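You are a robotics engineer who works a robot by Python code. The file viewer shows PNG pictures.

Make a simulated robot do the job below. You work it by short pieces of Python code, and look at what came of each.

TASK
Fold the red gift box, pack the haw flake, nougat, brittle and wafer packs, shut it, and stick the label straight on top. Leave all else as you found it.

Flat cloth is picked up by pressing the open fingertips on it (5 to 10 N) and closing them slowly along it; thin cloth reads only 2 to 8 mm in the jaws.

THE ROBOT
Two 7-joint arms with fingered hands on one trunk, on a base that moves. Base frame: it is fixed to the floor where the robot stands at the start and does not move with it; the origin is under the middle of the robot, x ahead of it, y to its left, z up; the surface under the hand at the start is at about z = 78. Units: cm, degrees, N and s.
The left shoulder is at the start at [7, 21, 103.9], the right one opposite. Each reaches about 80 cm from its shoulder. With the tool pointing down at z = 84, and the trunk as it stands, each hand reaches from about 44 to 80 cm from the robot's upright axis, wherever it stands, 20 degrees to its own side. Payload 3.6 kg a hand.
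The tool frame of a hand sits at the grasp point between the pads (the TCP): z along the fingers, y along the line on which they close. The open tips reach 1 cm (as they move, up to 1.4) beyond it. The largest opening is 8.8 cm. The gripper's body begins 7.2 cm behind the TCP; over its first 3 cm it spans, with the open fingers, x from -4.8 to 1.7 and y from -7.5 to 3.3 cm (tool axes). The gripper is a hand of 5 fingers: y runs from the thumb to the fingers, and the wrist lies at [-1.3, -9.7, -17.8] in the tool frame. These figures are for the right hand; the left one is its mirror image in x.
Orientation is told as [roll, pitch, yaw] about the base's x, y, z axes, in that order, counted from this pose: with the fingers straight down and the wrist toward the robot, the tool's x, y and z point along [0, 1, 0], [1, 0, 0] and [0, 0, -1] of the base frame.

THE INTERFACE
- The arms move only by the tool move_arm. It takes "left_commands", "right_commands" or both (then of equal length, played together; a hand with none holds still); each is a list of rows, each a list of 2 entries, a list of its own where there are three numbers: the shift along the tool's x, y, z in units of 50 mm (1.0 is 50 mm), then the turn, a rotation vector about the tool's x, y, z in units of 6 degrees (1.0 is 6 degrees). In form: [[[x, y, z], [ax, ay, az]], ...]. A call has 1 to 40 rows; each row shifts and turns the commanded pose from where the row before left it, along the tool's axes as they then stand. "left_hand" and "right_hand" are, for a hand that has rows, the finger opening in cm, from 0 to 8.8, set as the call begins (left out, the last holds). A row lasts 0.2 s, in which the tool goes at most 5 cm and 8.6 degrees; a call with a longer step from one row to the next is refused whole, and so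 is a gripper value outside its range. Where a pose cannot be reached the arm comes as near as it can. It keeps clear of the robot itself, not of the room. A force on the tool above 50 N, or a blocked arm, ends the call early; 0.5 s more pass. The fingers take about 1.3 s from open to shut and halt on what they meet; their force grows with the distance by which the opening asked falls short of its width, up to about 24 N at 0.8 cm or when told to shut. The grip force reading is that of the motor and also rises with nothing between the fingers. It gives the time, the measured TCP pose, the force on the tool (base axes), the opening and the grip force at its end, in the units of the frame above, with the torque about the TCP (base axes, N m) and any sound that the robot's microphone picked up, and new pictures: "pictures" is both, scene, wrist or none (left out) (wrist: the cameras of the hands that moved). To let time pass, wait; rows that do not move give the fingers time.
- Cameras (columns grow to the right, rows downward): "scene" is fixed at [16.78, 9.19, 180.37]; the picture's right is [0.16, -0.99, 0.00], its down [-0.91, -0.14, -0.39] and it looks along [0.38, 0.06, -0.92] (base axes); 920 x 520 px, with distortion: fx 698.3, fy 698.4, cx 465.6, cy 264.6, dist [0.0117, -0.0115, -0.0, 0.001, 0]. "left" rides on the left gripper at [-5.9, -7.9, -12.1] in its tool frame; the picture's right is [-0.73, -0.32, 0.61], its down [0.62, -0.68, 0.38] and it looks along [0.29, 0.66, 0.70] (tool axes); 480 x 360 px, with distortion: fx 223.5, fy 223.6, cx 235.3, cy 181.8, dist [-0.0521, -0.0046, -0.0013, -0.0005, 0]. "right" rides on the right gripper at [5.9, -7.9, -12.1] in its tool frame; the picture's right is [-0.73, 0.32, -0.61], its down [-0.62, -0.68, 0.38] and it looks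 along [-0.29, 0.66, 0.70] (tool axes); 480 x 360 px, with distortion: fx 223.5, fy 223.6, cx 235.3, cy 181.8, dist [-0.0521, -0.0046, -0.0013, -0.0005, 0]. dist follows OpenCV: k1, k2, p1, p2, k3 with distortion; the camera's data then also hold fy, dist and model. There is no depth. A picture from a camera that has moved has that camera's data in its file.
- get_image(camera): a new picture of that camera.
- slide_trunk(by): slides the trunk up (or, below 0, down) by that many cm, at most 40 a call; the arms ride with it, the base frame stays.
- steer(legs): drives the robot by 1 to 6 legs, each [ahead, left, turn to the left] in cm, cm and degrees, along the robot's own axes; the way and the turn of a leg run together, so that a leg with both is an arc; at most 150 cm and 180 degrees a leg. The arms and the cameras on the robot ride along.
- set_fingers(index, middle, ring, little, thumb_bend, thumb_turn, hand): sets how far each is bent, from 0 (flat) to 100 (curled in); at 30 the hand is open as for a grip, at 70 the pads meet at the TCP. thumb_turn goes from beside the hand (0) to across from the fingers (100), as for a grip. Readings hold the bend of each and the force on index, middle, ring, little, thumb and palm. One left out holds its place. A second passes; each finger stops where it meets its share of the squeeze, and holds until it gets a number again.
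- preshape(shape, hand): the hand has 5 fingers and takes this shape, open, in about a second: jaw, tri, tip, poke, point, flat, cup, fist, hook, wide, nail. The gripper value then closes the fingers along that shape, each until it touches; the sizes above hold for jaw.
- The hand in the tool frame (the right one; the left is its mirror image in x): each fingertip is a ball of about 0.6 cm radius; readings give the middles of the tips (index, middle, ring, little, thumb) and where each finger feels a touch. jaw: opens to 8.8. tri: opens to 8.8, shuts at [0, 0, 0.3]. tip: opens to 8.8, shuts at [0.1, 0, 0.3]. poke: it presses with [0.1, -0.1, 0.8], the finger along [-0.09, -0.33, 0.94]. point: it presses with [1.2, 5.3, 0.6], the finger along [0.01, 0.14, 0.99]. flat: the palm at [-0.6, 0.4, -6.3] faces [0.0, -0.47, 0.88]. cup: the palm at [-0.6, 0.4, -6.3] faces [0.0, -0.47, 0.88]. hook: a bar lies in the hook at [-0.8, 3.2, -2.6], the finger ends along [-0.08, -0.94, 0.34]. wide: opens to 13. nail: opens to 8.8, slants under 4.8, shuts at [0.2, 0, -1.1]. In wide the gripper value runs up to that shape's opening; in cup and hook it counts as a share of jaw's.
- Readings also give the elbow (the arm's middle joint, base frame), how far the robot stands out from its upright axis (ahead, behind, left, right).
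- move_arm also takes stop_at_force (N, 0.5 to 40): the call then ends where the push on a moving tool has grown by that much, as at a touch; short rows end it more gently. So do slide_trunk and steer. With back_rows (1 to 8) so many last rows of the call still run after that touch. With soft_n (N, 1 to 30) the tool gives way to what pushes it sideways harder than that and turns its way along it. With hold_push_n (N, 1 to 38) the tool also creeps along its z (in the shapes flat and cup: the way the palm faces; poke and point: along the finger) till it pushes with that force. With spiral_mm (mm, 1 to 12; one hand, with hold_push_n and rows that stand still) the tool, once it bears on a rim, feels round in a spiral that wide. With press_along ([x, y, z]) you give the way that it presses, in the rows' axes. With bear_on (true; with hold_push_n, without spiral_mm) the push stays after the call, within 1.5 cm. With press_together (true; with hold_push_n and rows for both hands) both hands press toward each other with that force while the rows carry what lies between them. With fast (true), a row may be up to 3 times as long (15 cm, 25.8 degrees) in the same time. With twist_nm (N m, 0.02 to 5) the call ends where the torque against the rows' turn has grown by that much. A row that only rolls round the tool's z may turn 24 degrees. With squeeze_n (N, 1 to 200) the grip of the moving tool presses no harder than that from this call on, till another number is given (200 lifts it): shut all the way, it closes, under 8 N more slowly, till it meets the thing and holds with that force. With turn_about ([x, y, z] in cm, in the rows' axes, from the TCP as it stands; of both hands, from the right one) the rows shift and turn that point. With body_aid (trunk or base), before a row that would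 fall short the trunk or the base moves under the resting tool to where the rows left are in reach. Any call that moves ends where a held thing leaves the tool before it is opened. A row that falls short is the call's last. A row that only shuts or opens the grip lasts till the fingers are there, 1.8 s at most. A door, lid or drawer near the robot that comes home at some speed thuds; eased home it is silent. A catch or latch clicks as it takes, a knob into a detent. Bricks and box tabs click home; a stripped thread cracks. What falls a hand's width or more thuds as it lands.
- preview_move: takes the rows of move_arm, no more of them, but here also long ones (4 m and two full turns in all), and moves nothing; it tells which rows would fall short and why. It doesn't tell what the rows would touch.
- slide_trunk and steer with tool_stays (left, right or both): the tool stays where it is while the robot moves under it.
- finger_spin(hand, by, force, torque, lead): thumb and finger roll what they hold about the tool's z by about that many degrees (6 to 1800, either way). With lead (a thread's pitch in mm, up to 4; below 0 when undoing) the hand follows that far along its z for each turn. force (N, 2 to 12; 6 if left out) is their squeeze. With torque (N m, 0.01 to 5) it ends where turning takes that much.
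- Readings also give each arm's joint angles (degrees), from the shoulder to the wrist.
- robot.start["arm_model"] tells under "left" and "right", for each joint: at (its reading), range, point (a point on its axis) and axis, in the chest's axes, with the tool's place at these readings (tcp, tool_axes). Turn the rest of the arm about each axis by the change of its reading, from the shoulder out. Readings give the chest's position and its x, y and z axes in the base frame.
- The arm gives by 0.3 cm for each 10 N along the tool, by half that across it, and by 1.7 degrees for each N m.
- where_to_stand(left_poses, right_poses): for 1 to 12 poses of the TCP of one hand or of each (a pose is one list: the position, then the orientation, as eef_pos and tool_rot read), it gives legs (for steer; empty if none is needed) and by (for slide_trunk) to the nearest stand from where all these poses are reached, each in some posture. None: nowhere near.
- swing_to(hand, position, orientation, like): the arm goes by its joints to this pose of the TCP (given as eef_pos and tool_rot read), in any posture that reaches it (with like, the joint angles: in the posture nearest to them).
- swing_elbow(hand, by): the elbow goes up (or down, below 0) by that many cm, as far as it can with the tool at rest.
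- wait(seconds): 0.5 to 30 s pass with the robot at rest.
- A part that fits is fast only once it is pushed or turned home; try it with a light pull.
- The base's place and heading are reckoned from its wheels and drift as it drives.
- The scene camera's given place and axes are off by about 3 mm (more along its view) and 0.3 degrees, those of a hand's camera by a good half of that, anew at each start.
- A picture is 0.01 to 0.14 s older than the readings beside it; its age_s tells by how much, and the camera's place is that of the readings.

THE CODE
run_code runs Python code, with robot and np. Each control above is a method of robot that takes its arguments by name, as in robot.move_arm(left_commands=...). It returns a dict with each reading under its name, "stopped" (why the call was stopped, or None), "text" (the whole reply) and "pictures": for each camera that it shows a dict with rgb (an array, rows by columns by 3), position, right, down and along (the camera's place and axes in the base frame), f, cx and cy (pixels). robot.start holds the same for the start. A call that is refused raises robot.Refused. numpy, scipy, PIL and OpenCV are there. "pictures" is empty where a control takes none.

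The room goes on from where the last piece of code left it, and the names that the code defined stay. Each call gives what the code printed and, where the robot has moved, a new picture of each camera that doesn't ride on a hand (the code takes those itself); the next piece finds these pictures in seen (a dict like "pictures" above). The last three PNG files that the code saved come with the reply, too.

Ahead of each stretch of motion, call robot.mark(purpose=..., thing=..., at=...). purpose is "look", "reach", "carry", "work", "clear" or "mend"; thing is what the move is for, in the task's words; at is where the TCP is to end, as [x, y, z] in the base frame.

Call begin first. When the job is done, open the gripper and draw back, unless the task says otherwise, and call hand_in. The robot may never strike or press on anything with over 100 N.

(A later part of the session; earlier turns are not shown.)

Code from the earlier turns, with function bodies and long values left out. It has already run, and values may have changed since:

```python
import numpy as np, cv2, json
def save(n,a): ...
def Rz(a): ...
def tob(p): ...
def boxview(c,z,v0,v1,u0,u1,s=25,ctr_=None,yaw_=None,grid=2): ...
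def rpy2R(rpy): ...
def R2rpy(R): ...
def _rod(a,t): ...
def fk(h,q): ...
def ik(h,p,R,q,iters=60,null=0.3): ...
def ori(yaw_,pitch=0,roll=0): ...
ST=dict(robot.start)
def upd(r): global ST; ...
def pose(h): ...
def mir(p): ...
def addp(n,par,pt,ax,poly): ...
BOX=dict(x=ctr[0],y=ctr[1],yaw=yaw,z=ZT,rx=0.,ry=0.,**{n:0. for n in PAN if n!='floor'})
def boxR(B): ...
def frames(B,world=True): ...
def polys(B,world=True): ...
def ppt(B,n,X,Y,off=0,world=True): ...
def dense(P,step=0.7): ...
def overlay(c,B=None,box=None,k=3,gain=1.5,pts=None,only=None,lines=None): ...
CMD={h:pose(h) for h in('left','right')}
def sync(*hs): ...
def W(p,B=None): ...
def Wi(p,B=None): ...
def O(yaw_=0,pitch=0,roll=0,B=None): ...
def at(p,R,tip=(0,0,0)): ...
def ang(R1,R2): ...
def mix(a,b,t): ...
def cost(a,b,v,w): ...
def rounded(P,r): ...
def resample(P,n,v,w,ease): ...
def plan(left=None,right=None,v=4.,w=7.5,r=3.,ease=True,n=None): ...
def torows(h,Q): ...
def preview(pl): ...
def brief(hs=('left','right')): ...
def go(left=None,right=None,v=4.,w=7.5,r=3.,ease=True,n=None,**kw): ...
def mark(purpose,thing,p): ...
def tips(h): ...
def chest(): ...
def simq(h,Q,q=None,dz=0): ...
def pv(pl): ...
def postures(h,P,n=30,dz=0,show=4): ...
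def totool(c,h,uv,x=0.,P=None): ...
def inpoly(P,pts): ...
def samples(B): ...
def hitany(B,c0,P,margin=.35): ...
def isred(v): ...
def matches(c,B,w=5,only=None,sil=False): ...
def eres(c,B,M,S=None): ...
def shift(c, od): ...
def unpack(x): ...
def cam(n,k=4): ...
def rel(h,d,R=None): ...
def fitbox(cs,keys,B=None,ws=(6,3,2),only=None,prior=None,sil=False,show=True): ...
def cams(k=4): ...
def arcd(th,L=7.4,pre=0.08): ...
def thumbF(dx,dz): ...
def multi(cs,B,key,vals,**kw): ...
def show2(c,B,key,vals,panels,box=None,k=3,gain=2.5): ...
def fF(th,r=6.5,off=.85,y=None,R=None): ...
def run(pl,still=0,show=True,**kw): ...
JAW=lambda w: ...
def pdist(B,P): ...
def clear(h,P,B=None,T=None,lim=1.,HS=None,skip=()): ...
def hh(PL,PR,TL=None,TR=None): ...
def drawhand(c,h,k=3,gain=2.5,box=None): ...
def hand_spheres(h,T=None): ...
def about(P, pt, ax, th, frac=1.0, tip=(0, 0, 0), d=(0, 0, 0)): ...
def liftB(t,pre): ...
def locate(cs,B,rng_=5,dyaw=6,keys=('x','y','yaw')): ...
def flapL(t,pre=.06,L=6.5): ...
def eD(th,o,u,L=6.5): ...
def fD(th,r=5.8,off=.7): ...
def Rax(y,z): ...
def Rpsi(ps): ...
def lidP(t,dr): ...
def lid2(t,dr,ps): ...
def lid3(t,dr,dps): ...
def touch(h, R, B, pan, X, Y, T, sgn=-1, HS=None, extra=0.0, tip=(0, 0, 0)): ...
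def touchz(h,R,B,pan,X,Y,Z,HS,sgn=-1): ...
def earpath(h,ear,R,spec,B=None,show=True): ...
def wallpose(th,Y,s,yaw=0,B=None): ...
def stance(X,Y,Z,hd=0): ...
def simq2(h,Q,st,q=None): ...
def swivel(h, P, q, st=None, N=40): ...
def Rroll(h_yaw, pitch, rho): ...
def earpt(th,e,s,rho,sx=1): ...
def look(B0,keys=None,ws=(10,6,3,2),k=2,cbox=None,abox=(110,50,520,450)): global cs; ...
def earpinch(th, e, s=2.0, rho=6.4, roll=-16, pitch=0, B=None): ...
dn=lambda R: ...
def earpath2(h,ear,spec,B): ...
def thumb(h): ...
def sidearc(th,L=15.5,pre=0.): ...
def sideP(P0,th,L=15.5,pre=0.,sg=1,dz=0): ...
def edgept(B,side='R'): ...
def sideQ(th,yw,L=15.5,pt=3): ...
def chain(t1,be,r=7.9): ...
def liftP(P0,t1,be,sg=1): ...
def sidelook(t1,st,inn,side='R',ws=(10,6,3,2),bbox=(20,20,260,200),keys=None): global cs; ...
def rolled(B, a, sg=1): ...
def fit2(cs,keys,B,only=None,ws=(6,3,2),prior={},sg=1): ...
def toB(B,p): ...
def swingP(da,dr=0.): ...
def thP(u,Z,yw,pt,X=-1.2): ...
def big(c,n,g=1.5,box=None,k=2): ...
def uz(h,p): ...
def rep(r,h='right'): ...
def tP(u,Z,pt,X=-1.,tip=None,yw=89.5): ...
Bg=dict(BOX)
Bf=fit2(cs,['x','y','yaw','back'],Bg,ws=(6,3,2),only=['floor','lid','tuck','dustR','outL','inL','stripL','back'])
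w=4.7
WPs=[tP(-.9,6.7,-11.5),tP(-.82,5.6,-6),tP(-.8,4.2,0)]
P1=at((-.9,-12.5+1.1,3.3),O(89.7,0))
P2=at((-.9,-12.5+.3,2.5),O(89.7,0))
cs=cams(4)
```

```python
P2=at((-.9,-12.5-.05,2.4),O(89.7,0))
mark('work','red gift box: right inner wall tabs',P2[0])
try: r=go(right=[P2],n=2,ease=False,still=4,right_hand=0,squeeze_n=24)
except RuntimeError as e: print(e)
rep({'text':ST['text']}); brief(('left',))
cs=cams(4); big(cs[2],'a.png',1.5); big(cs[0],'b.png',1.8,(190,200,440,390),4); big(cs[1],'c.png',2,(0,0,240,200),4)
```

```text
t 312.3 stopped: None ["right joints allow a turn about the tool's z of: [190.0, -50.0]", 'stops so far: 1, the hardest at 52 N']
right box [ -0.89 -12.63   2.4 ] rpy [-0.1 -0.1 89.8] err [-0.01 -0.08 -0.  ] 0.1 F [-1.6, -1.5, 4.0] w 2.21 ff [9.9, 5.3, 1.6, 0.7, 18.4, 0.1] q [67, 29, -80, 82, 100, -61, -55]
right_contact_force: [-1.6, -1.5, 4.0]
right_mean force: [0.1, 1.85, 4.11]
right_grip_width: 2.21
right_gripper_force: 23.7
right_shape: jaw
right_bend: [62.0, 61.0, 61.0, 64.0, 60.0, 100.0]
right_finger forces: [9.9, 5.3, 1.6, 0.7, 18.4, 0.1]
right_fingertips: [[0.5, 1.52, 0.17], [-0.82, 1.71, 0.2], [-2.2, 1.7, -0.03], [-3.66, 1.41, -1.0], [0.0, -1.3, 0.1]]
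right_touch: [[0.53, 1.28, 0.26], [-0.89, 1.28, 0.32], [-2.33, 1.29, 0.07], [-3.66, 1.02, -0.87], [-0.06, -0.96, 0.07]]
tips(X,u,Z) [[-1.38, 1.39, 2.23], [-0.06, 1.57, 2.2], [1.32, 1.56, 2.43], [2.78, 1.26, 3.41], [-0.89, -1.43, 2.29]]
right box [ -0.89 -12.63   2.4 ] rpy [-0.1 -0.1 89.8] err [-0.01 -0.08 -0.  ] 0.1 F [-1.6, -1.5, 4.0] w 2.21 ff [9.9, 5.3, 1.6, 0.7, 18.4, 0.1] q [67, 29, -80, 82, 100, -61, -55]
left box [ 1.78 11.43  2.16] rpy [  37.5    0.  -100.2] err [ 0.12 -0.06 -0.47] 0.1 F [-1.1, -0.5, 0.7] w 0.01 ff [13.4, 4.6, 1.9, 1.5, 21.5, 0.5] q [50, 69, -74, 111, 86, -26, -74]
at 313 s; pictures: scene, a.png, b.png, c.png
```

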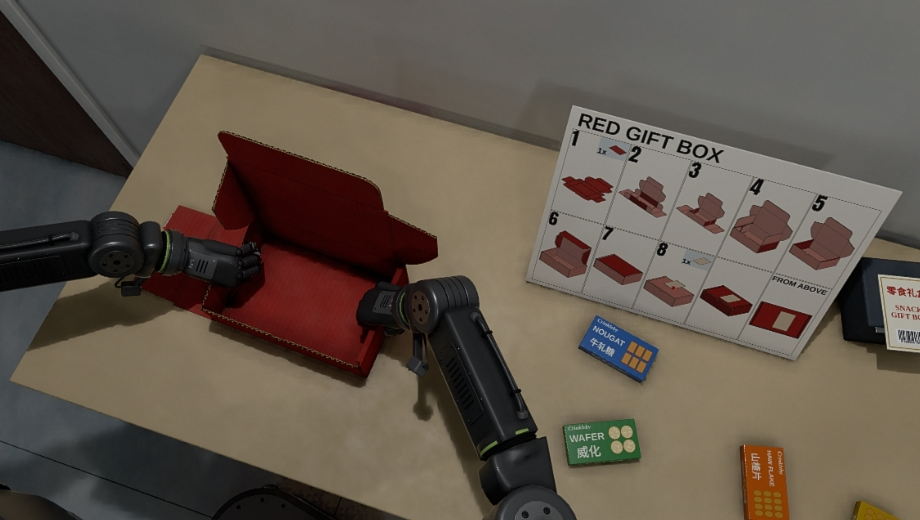

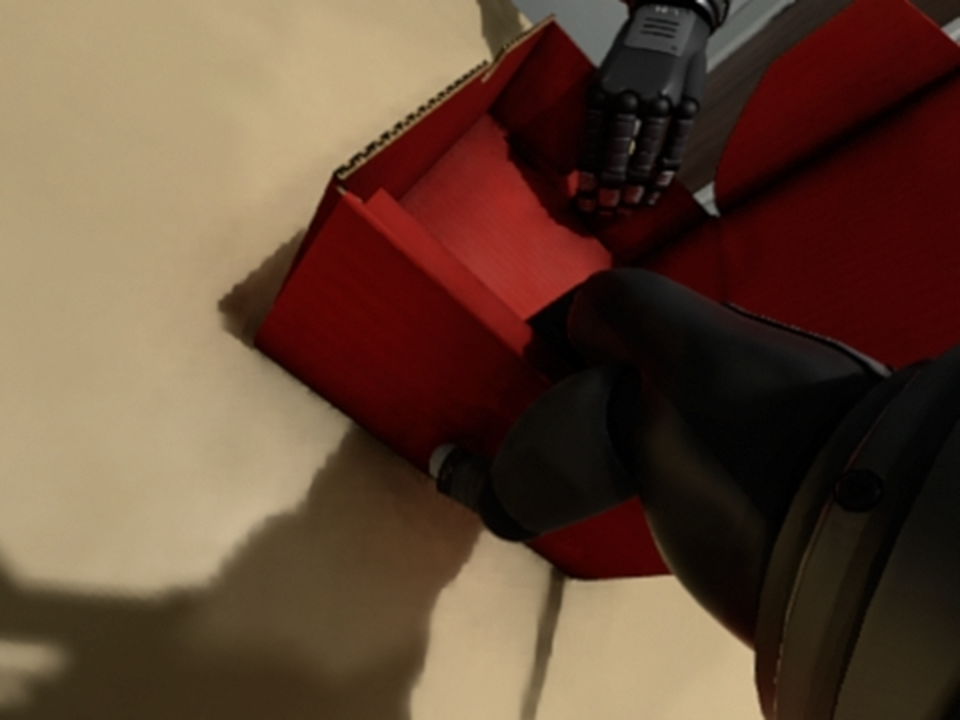

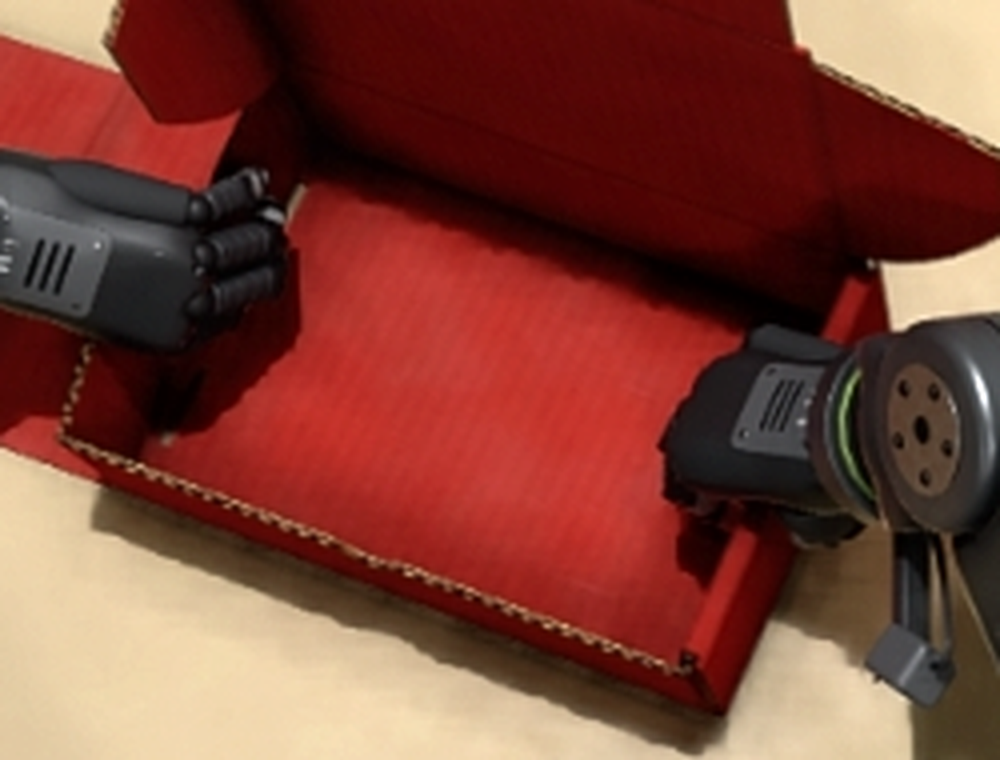

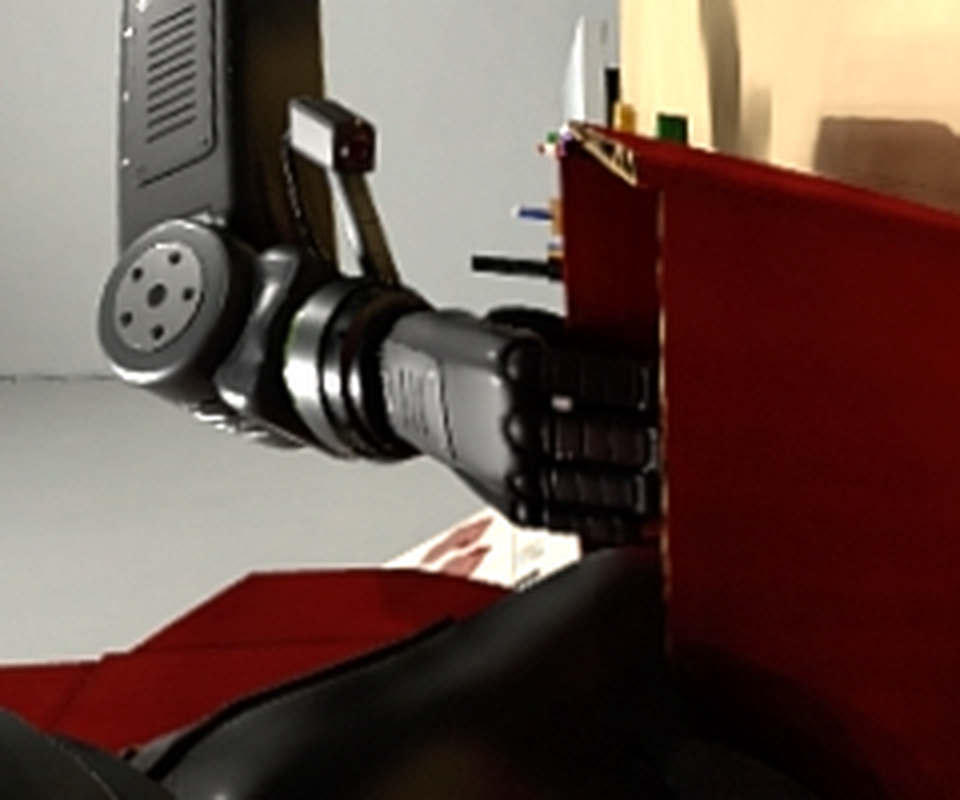

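```python
cs=cams(10)
Bg=dict(BOX); Bg.update(outR=86,stripR=90,inR=75,y=BOX['y']-.65,x=BOX['x']-.13)
Bf=fit2(cs,['x','y','yaw','back','front'],Bg,ws=(5,3,2),only=['floor','lid','tuck','dustR','outL','inL','stripL','back','front'])
save('a.png',overlay(cs[2],Bf,(115,70,235,190),8,1.8)); big(cs[2],'b.png',1.8,(115,70,235,190),8); big(cs[0],'c.png',2.2,(340,320,400,385),14)
```

```text
{'x': 49.5, 'y': 37.71, 'yaw': -11.63, 'back': 89.09, 'front': 88.15} [(99, 0.31), (46, 0.44), (30, 0.24)]
at 313 s; pictures: a.png, b.png, c.png
```

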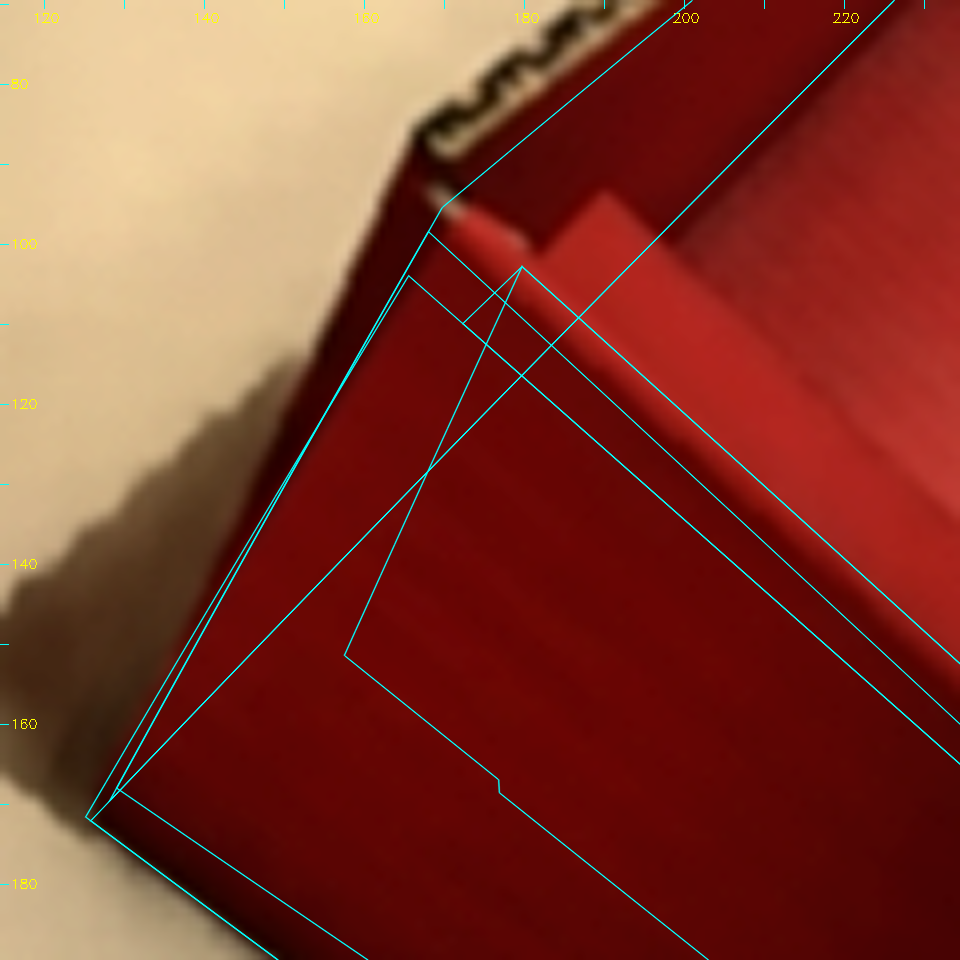

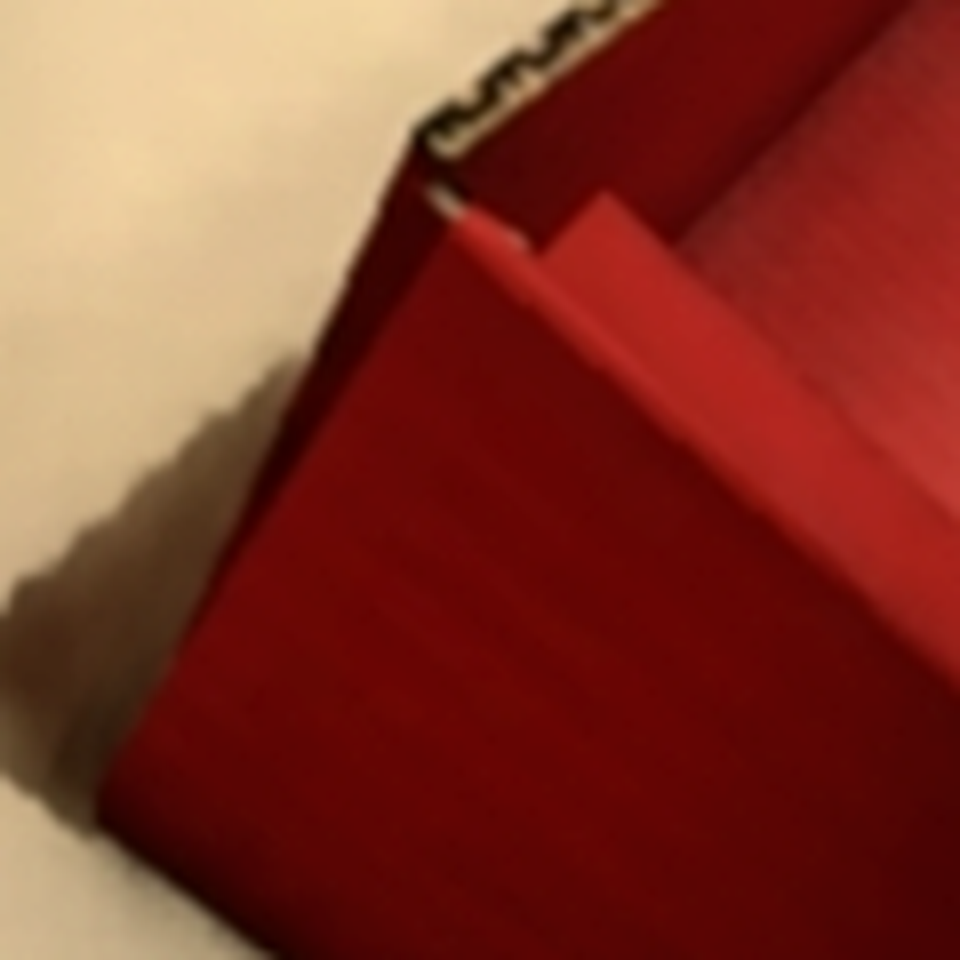

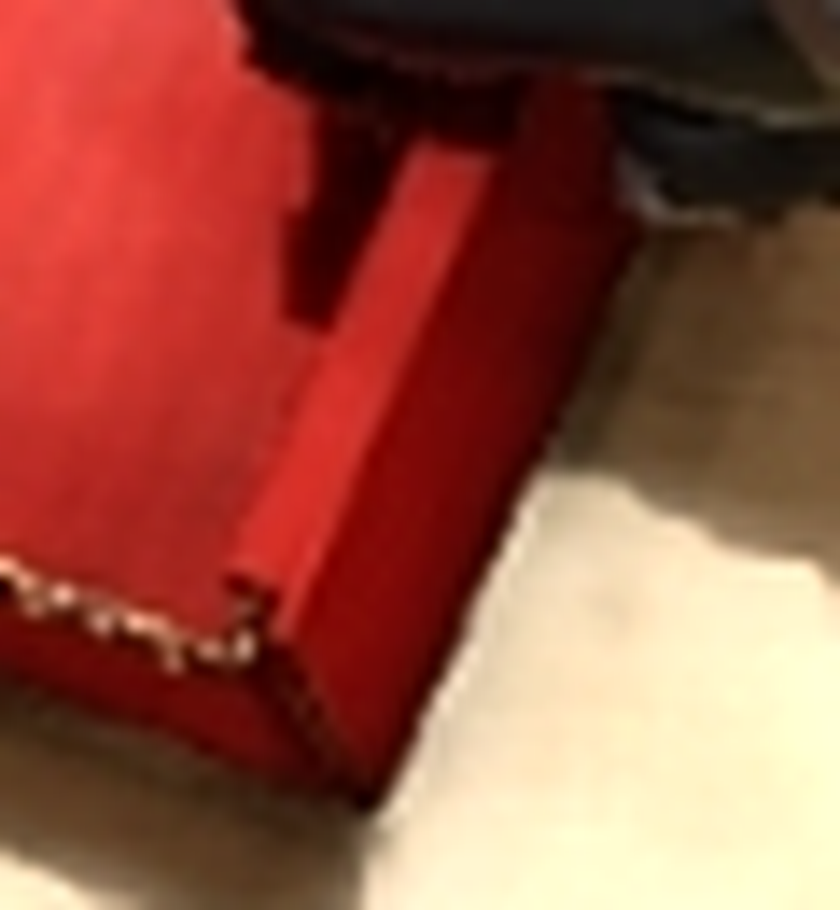

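```python
r=upd(robot.wait(seconds=.5)); rep(r); print([l for l in r['text'].split('\n') if not l.startswith(('left_','right_','trunk','robot x','stands','chest'))])
```

```text
right_contact_force: [0.4, -1.7, 1.3]
right_mean force: [-0.35, -1.03, 1.22]
right_grip_width: 1.01
right_gripper_force: 24.0
right_shape: jaw
right_bend: [68.0, 67.0, 66.0, 68.0, 66.0, 100.0]
right_finger forces: [10.8, 5.5, 0.8, 1.0, 18.9, 0.1]
right_fingertips: [[0.64, 0.89, 0.29], [-0.88, 1.04, 0.23], [-2.36, 1.15, -0.04], [-3.61, 1.1, -1.06], [-0.05, -0.58, -0.04]]
right_touch: [[0.68, 0.67, 0.28], [-0.92, 0.7, 0.19], [-2.3, 0.65, -0.12], [-3.58, 0.68, -1.0], [-0.02, -0.32, 0.0]]
tips(X,u,Z) [[-1.5, 0.81, 2.08], [0.02, 0.95, 2.14], [1.5, 1.05, 2.41], [2.75, 0.99, 3.44], [-0.82, -0.67, 2.4]]
right box [ -0.87 -12.59   2.37] rpy [-0.1 -0.2 89.6] err [ 0.02 -0.04 -0.03] 0.2 F [0.4, -1.7, 1.3] w 1.01 ff [10.8, 5.5, 0.8, 1.0, 18.9, 0.1] q [67, 29, -80, 82, 100, -61, -55]
['time: 313.7', 'stops so far: 1, the hardest at 52 N']
at 314 s; pictures: scene
```

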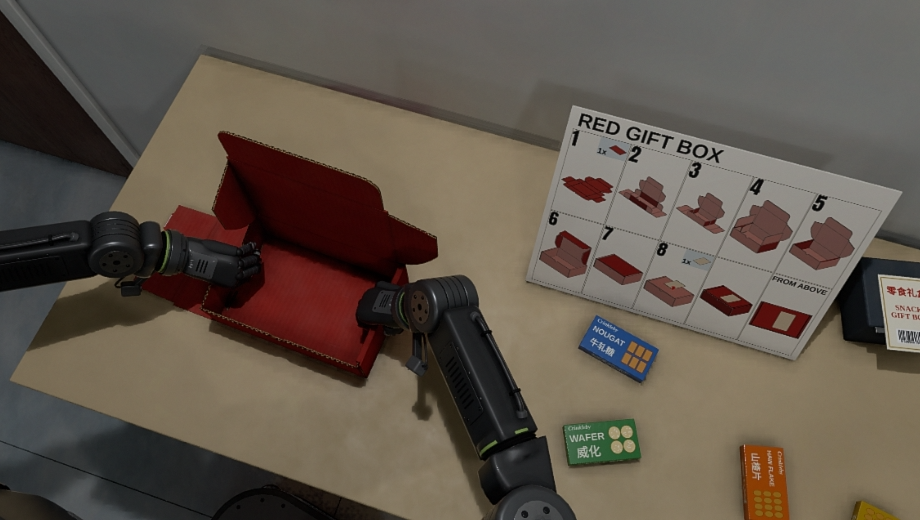

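```python
P=CMD['right']
mark('work','red gift box: right inner wall tabs',P[0]-[0,0,.6])
try: r=run({'right':[P]*10},hold_push_n=22)
except RuntimeError as e: print(e)
rep({'text':ST['text']}); brief(('left',))
cs=cams(6); big(cs[2],'a.png',1.8,(115,60,355,300),4); big(cs[0],'b.png',2.2,(330,250,430,385),7)
```

```text
t 315.8 stopped: None ["right joints allow a turn about the tool's z of: [190.0, -50.0]", 'heard: click, click', 'stops so far: 1, the hardest at 52 N']
right box [ -0.77 -12.53   1.98] rpy [-0.4 -0.3 89.8] err [ 0.13 -0.   -0.42] 0.5 F [-1.5, -1.6, 21.8] w 1.11 ff [12.8, 7.0, 1.5, 1.5, 24.4, 0.1] q [67, 29, -80, 81, 100, -61, -56]
right_contact_force: [-1.5, -1.6, 21.8]
right_mean force: [-1.53, -1.18, 17.13]
right_grip_width: 1.11
right_gripper_force: 24.0
right_shape: jaw
right_bend: [68.0, 68.0, 67.0, 68.0, 65.0, 100.0]
right_finger forces: [12.8, 7.0, 1.5, 1.5, 24.4, 0.1]
right_fingertips: [[0.6, 0.96, 0.25], [-0.88, 1.04, 0.23], [-2.36, 1.15, -0.04], [-3.62, 1.04, -1.05], [0.12, -0.54, 0.05]]
right_touch: [[0.6, 0.67, 0.18], [-0.83, 0.53, 0.25], [-2.36, 0.65, -0.03], [-3.58, 0.76, -1.08], [0.1, -0.34, 0.01]]
heard: click, click
tips(X,u,Z) [[-1.36, 0.94, 1.73], [0.12, 1.01, 1.76], [1.6, 1.11, 2.04], [2.85, 0.99, 3.06], [-0.89, -0.57, 1.92]]
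right box [ -0.77 -12.53   1.98] rpy [-0.4 -0.3 89.8] err [ 0.13 -0.   -0.42] 0.5 F [-1.5, -1.6, 21.8] w 1.11 ff [12.8, 7.0, 1.5, 1.5, 24.4, 0.1] q [67, 29, -80, 81, 100, -61, -56]
left box [ 1.79 11.42  2.1 ] rpy [  37.8   -0.2 -100. ] err [ 0.13 -0.07 -0.53] 0.4 F [2.7, 0.9, 0.2] w 0.01 ff [15.6, 4.4, 1.2, 0.1, 22.5, 0.2] q [50, 68, -74, 111, 86, -26, -74]
at 316 s; pictures: scene, a.png, b.png
```

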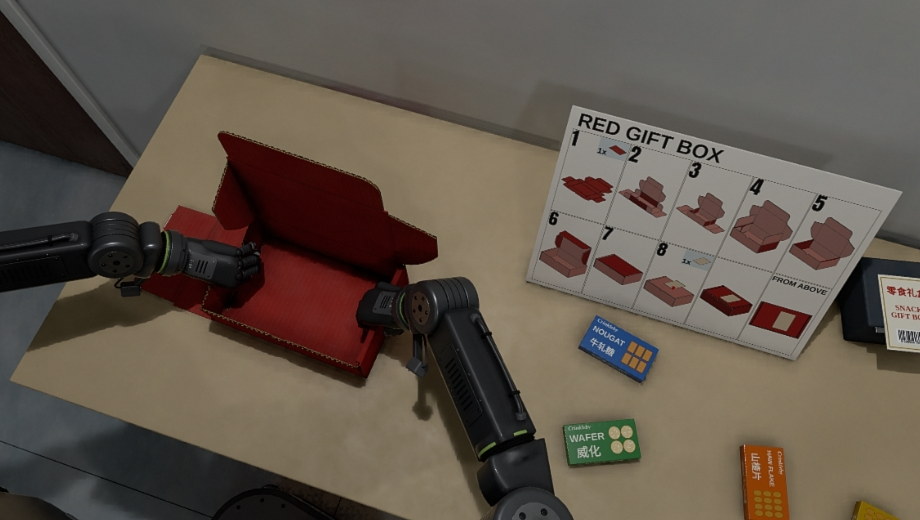

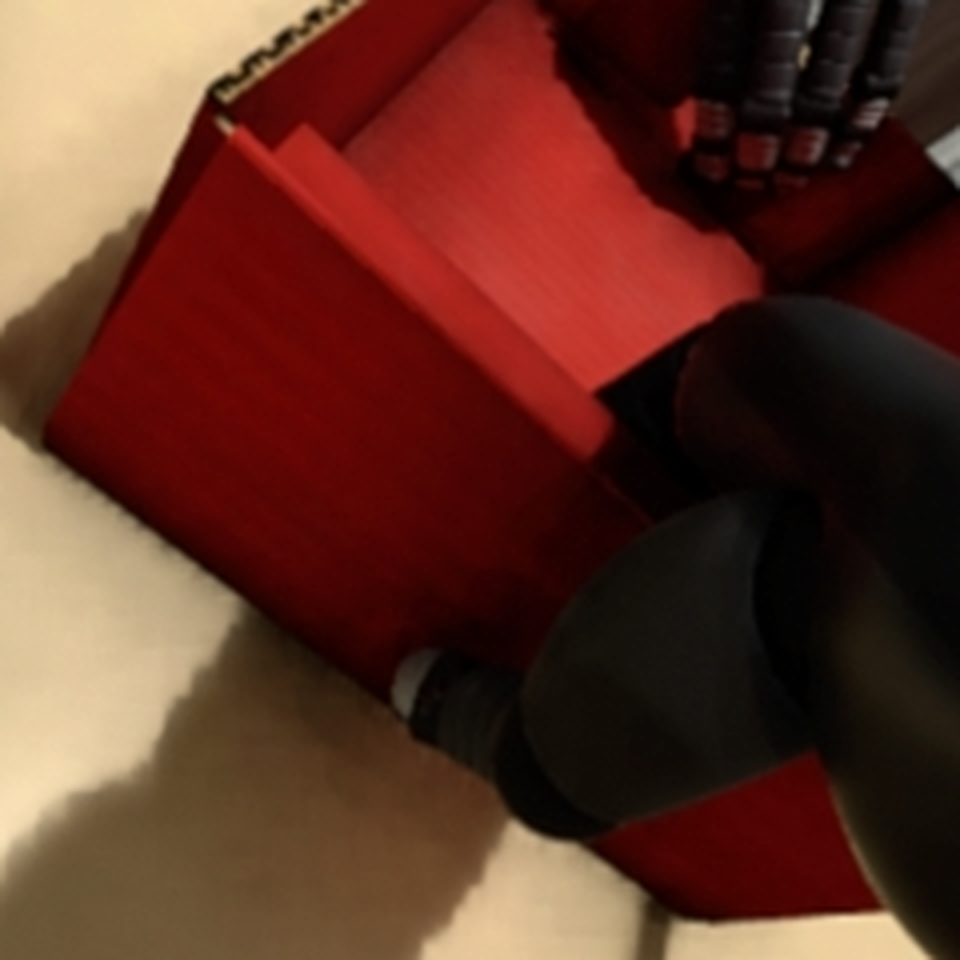

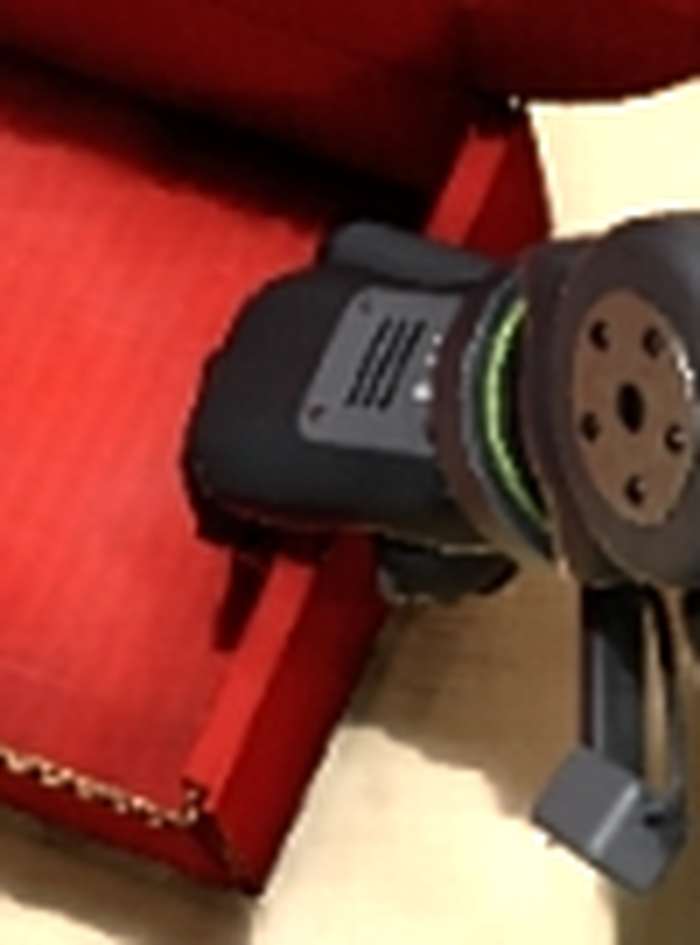

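```python
cs=cams(6)
Bg=dict(BOX); Bg.update(outR=90,stripR=90,inR=90,earFR=90,earBR=90,y=37.7,x=49.5,front=86,back=89)
Bf=fit2(cs,['x','y','yaw','back'],Bg,ws=(5,3,2),only=['floor','lid','tuck','dustR','outL','inL','stripL','back'])
save('a.png',overlay(cs[0],Bf,(130,120,460,400),3,1.7)); save('b.png',overlay(cs[2],Bf,(100,0,480,320),2.6,1.6))
```

```text
{'x': 49.49, 'y': 37.67, 'yaw': -11.56, 'back': 89.26} [(98, 0.33), (44, 0.63), (9, 0.29)]
at 316 s; pictures: a.png, b.png
```

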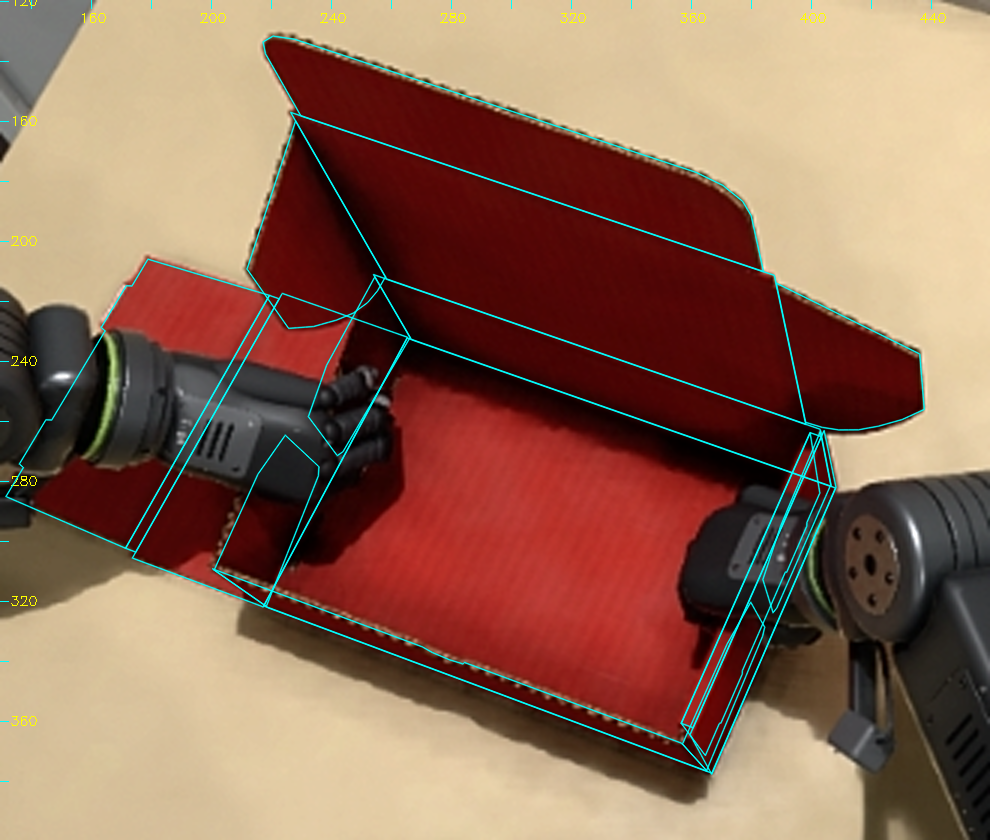

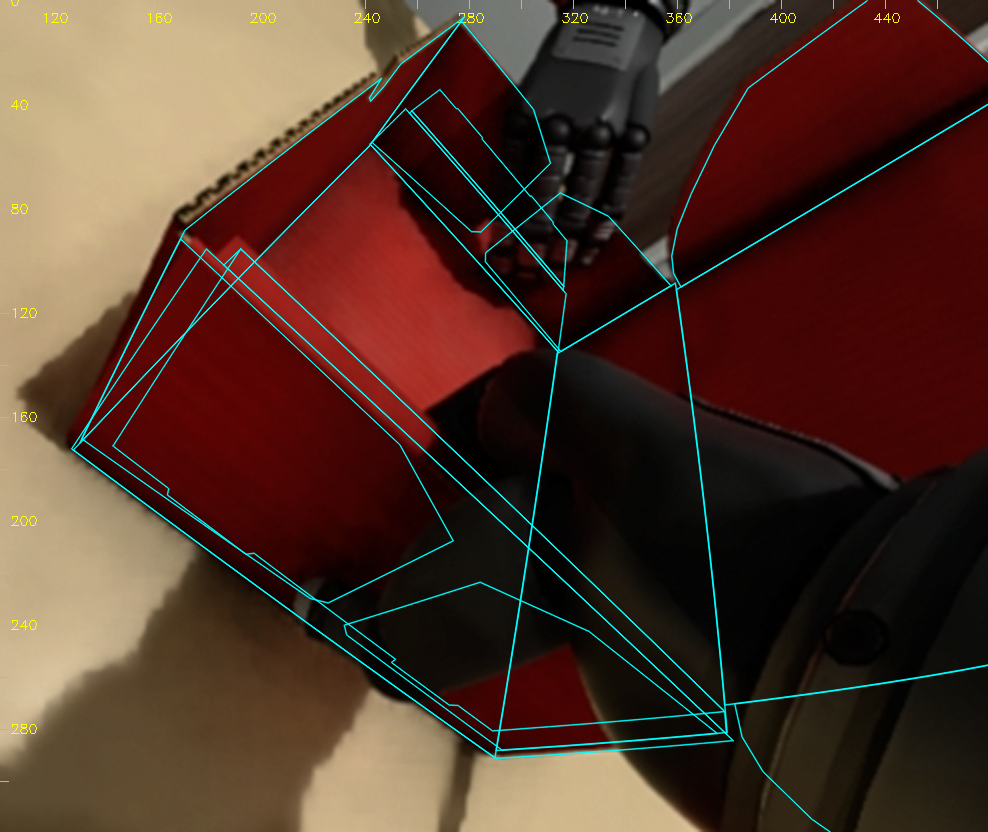

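```python
BOX.update(x=49.49,y=37.67,yaw=-11.56,outR=90,stripR=90,inR=90,earFR=90,earBR=90,front=85,back=85,earFL=88)
def earpt(B,ear,rho,hgt,off):
    R,t=frames(B)[ear]; sx=1 if ear[3]=='B' else -1; sy=1 if ear[4]=='L' else -1
    return R@np.array([sx*(8.1+hgt),sy*(12.25+rho),.085-off])+t
w=6.; TJ=JAW(w); HS=hand_spheres('left',TJ)
def sweepP(psi,hgt,rho,Ro_,B=BOX):
    b={**B,'earBL':psi}; c=earpt(b,'earBL',rho,hgt,.085+.64); return (c-Ro_@(TJ[4]*[-1,1,1]),Ro_),b
for ori_ in [(-100,0,37.6),(-92,0,37.6),(-100,-10,30),(-85,-10,35)]:
  print(ori_)
  for psi,hgt,rho in[(100,3.2,6.2),(115,4,6.2),(135,4.2,6.2),(157,4.2,6.2)]:
    P,b=sweepP(psi,hgt,rho,O(*ori_)); print(' ',psi,Wi(P[0]).round(1),clear('left',P,b,HS=HS,lim=.8),round(simq('left',[P]*3)[-1][2]))
```

```text
(-100, 0, 37.6)
  100 [1.4 8.3 4. ] [(-0.02, 'thumb', 'earBL'), (0.11, 'thumb', 'earFL'), (0.11, 'thumbbase', 'earFL')] 30
  115 [1.8 6.7 4.7] [(-0.02, 'thumb', 'earBL')] 30
  135 [2.8 4.8 4.9] [(-0.02, 'thumb', 'earBL')] 32
  157 [4.6 3.3 4.7] [(-0.02, 'thumb', 'earBL'), (0.68, 'flange', 'dustL')] 37
(-92, 0, 37.6)
  100 [1.9 8.2 4. ] [(-0.02, 'thumb', 'earBL'), (0.11, 'thumb', 'earFL'), (0.14, 'thumbbase', 'earFL')] 28
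  115 [2.3 6.6 4.7] [(-0.02, 'thumb', 'earBL')] 28
  135 [3.3 4.7 4.9] [(-0.02, 'thumb', 'earBL')] 30
  157 [5.1 3.2 4.7] [(-0.02, 'thumb', 'earBL')] 35
(-100, -10, 30)
  100 [1.5 8.4 4.6] [(-0.02, 'thumb', 'earBL'), (0.73, 'thumbbase', 'earFL'), (0.75, 'thumb', 'earFL')] 36
  115 [1.8 6.8 5.4] [(-0.02, 'thumb', 'earBL')] 36
  135 [2.9 4.9 5.5] [(-0.02, 'thumb', 'earBL'), (0.44, 'flange', 'dustL'), (0.45, 'palm', 'dustL')] 38
  157 [4.7 3.3 5.3] [(-1.52, 'flange', 'dustL'), (-0.02, 'thumb', 'earBL'), (0.78, 'palm', 'dustL')] 43
(-85, -10, 35)
  100 [2.4 8.3 4.6] [(-0.02, 'thumb', 'earBL'), (0.13, 'thumb', 'earFL'), (0.16, 'thumbbase', 'earFL')] 28
  115 [2.7 6.7 5.4] [(-0.02, 'thumb', 'earBL')] 28
  135 [3.8 4.8 5.5] [(-0.02, 'thumb', 'earBL')] 30
  157 [5.6 3.3 5.3] [(-0.02, 'thumb', 'earBL'), (0.15, 'little', 'lid'), (0.29, 'ring', 'back'), (0.34, 'ring', 'lid'), (0.68, 'flange', 'dustL')] 35
at 316 s; pictures: none, as the robot has not moved
```

```python
FW=np.array([0,7.15,-1.1])
def lP(u,Z,pt,yw=-90,X=-2.3,tip=FW,ro=0): return at((X,12.5-u,Z),O(yw,pt,ro),tip)
Rs=O(-96,0,37.6)
SW=[at((1.6,10.9,3.5),O(-99,0,37.6))]+[sweepP(a,b,6.2,Rs)[0] for a,b in[(104,3.8),(118,4.1),(132,4.2),(145,4.2),(157,4.2)]]
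RT=[at((1.5,5,9),O(-96,0,37.6)),at((-3.5,14,12),O(-93,0,25)),at((-3,27,10),O(-90,3,5)),lP(-17.5,3.5,3)]
def fold(yw):
    Q=[lP(-16.5,.75,3,yw)]
    for th in(2,15,30,45,60): Q.append(lP(-13.3*np.cos(np.radians(th)),.6+13.3*np.sin(np.radians(th)),3-th/6,yw))
    f=np.array([0,3.85,.35])
    Q+=[lP(-3,13.2,-12,yw,tip=f),lP(1,13,-15,yw,tip=f),lP(4.3,11,-15,yw,tip=f),lP(5.8,8.4,-13,yw,tip=f),lP(5,4.2,0,yw,tip=(0,2.9,.3)),lP(.3,2,0,yw,tip=(0,0,0))]
    return Q
for yw in(-90,-80,-70):
    pl=plan(left=SW+RT[:-1]+fold(yw),v=3,r=0,ease=False)
    o=simq('left',pl['left']); print(yw,[int(m) for q,e,m,J in o]); print('   err',np.round(max(np.max(np.abs(e)) for q,e,m,J in o),2), [np.round(o[i][0]).astype(int).tolist() for i in(len(o)//2,-12,-1)])
```

```text
-90 [29, 28, 33, 32, 26, 22, 20, 19, 18, 23, 27, 22, 17, 15, 16, 15, 14, 14, 16, 14, 12, 12, 13, 14, 15, 16, 18, 21, 23, 24, 24, 26]
   err 0.0 [[67, 79, -87, 82, 125, -66, -93], [74, 80, -91, 86, 129, -68, -89], [59, 62, -76, 101, 104, -55, -55]]
-80 [29, 28, 33, 32, 26, 22, 20, 19, 18, 23, 27, 22, 17, 16, 18, 19, 20, 20, 22, 19, 18, 18, 19, 20, 21, 22, 24, 26, 28, 27, 26, 28]
   err 0.0 [[51, 83, -71, 88, 123, -61, -85], [38, 84, -53, 94, 124, -62, -78], [51, 64, -67, 105, 95, -52, -42]]
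-70 [29, 28, 33, 32, 26, 22, 20, 19, 18, 23, 27, 22, 17, 17, 21, 24, 27, 30, 32, 30, 30, 30, 32, 32, 30, 28, 26, 25, 26, 27, 28, 31]
   err 0.0 [[45, 87, -68, 93, 122, -53, -77], [34, 91, -54, 102, 125, -50, -70], [46, 65, -62, 109, 85, -50, -27]]
at 316 s; pictures: none, as the robot has not moved
```

```python
sync('left')
mark('work','red gift box: back-left ear',SW[-1][0])
pl=plan(left=SW,v=1.5,r=1.); pl['left']=[CMD['left']]+pl['left']
r=run(pl,still=1,left_hand=6.); rep(r,'left')
cs=cams(3); big(cs[0],'a.png',1.9,(190,200,440,390),4); big(cs[2],'b.png',1.6,(160,0,440,200),3.5)
```

```text
t 320.1 stopped: None ["left joints allow a turn about the tool's z of: [190.0, -120.0]", 'stops so far: 1, the hardest at 52 N']
left box [4.8  3.15 4.73] rpy [ 37.4   0.2 -95.9] err [-0.1  -0.03  0.03] 0.3 F [-0.6, 0.8, -0.9] w 6.18 ff [0.1, 0.1, 0.0, 0.0, 0.7, 0.0] q [54, 53, -71, 109, 62, -36, -46]
left_contact_force: [-0.6, 0.8, -0.9]
left_grip_width: 6.18
left_gripper_force: 0.0
left_shape: jaw
left_bend: [43.0, 43.0, 43.0, 42.0, 42.0, 99.0]
left_finger forces: [0.1, 0.1, 0.0, 0.0, 0.7, 0.0]
left_fingertips: [[-0.52, 3.56, 0.42], [1.06, 3.64, 0.39], [2.31, 3.63, 0.02], [3.62, 3.77, -1.08], [-0.01, -3.63, 0.3]]
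left_touch: [-, -, -, -, [0.52, -3.89, 0.92]]
tips(X,u,Z) [[4.27, 12.13, 4.06], [5.49, 11.92, 5.05], [6.26, 11.85, 6.1], [6.61, 11.66, 7.77], [5.34, 5.75, 4.5]]
left box [4.8  3.15 4.73] rpy [ 37.4   0.2 -95.9] err [-0.1  -0.03  0.03] 0.3 F [-0.6, 0.8, -0.9] w 6.18 ff [0.1, 0.1, 0.0, 0.0, 0.7, 0.0] q [54, 53, -71, 109, 62, -36, -46]
at 320 s; pictures: scene, a.png, b.png
```

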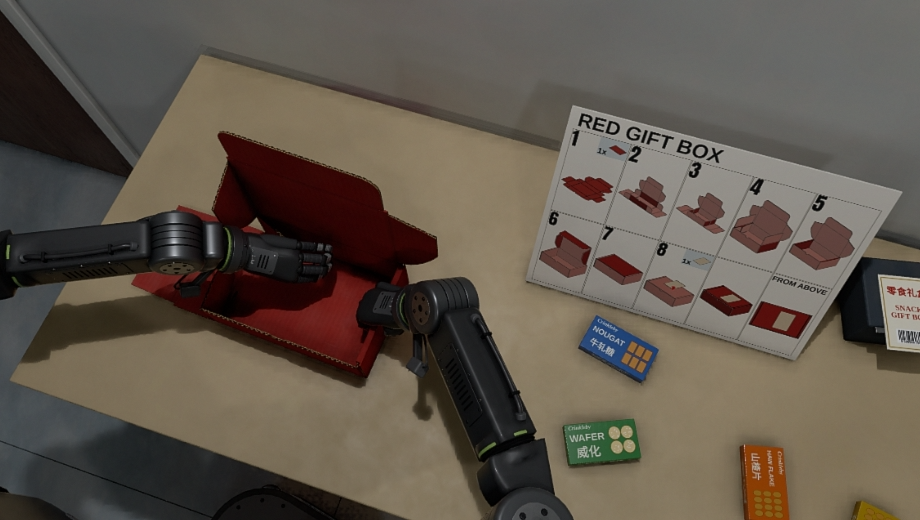

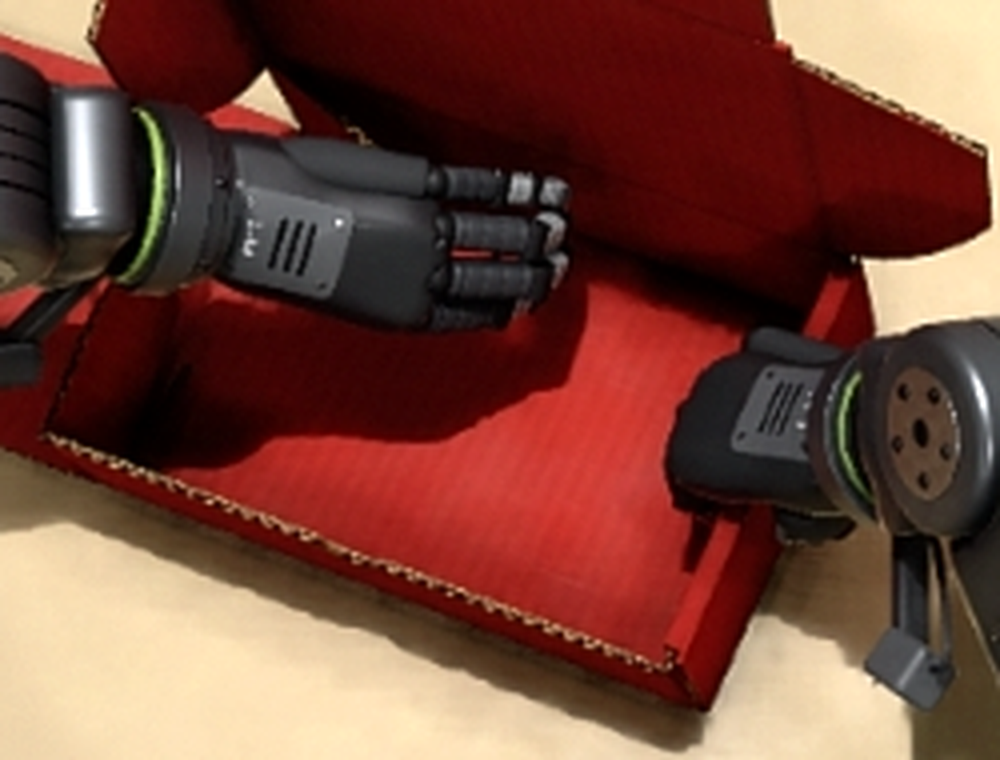

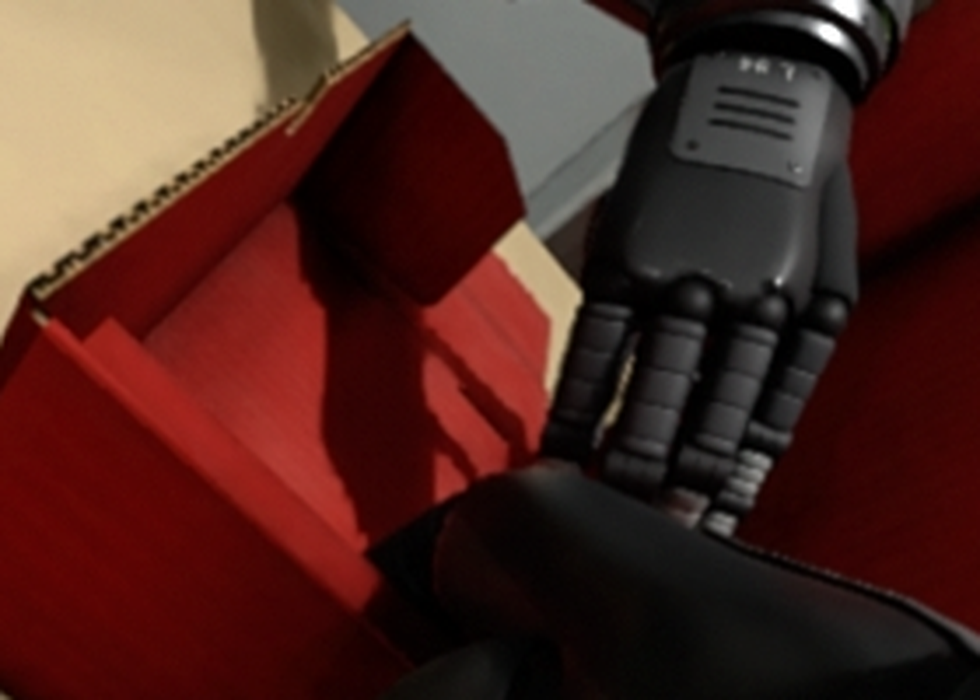

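```python
BOX.update(back=89,earBL=90)
RT=[at((2.2,4.6,8.6),O(-96,0,37.6)),at((-3,11,11.8),O(-92,0,32)),at((-3.3,24,11),O(-85,2,12)),lP(-17.3,3.0,3,-80)]
pl=plan(left=RT,v=4,w=7,r=3)
print([(i,clear('left',P,BOX,HS=HS,lim=.5)) for i,P in enumerate(pl['left']) if i>1 and clear('left',P,BOX,HS=HS,lim=.5)])
pv(pl)
```

```text
[]
13 rows; ['every row is in reach']
at 320 s; pictures: scene
```

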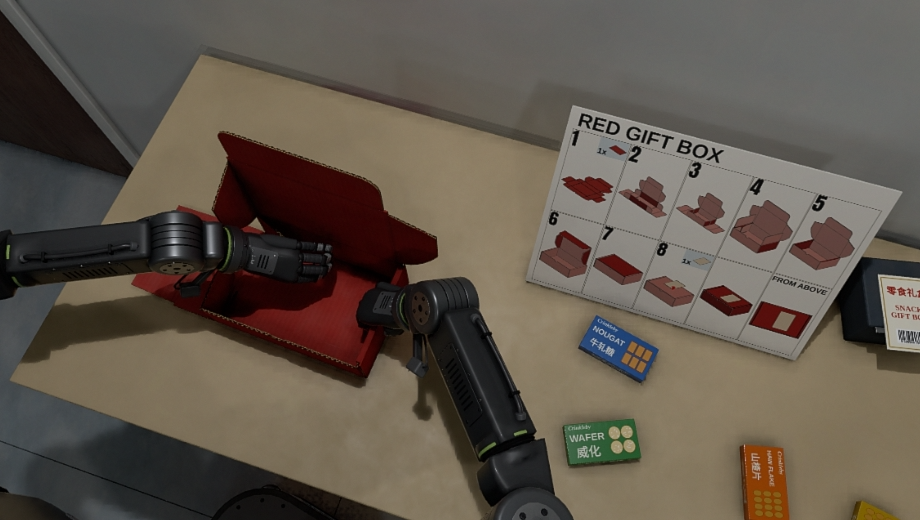

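```python
mark('reach','red gift box: left side wall',RT[-1][0])
r=run(pl,left_hand=8.8)
r=upd(robot.preshape(shape='wide',hand='left')); rep(r,'left')
cs=cams(6)
Bf=fit2(cs,['x','y','yaw','back','earBL','earFL'],BOX,ws=(5,3,2),only=['floor','lid','tuck','dustR','outL','inL','stripL','back','earBL','earFL'])
save('a.png',overlay(cs[0],Bf,(60,120,460,400),2.5,1.7)); save('b.png',overlay(cs[1],Bf,None,2,1.6)); save('c.png',overlay(cs[2],Bf,(160,0,440,200),3.5,1.8))
```

```text
t 323.2 stopped: None ["left joints allow a turn about the tool's z of: [20.0, -50.0]", 'stops so far: 1, the hardest at 52 N']
left box [-3.7  36.87  2.44] rpy [ -0.1   2.9 -80. ] err [-0.15  0.01  0.16] 0.1 F [-0.6, 0.5, 0.1] w 8.12 ff [0.0, 0.0, 0.1, 0.1, 0.0, 0.0] q [46, 84, -66, 84, 124, -64, -86]
left_contact_force: [0.2, 0.4, 0.4]
left_grip_width: 10.81
left_gripper_force: 0.0
left_shape: wide
left_bend: [14.0, 16.0, 14.0, 3.0, 0.0, 85.0]
left_finger forces: [0.0, 0.0, 0.1, 0.0, 0.0, 0.0]
left_fingertips: [[-0.53, 6.88, -1.12], [0.94, 7.04, -1.0], [2.29, 7.01, -1.23], [3.81, 6.35, -2.89], [0.12, -7.1, -1.17]]
tips(X,u,Z) [[-3.01, -17.45, 3.21], [-1.54, -17.55, 3.08], [-0.21, -17.81, 3.31], [1.19, -18.63, 5.0], [-4.79, -31.31, 4.02]]
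left box [-3.69 36.87  2.47] rpy [ -0.2   3.1 -80. ] err [-0.14  0.01  0.19] 0.2 F [0.2, 0.4, 0.4] w 10.81 ff [0.0, 0.0, 0.1, 0.0, 0.0, 0.0] q [46, 84, -66, 84, 124, -64, -86]
{'x': 49.38, 'y': 37.7, 'yaw': -11.74, 'back': 89.01, 'earBL': 80.62, 'earFL': 90.39} [(117, 0.44), (63, 0.23), (23, 0.44)]
at 324 s; pictures: scene, a.png, b.png, c.png
```

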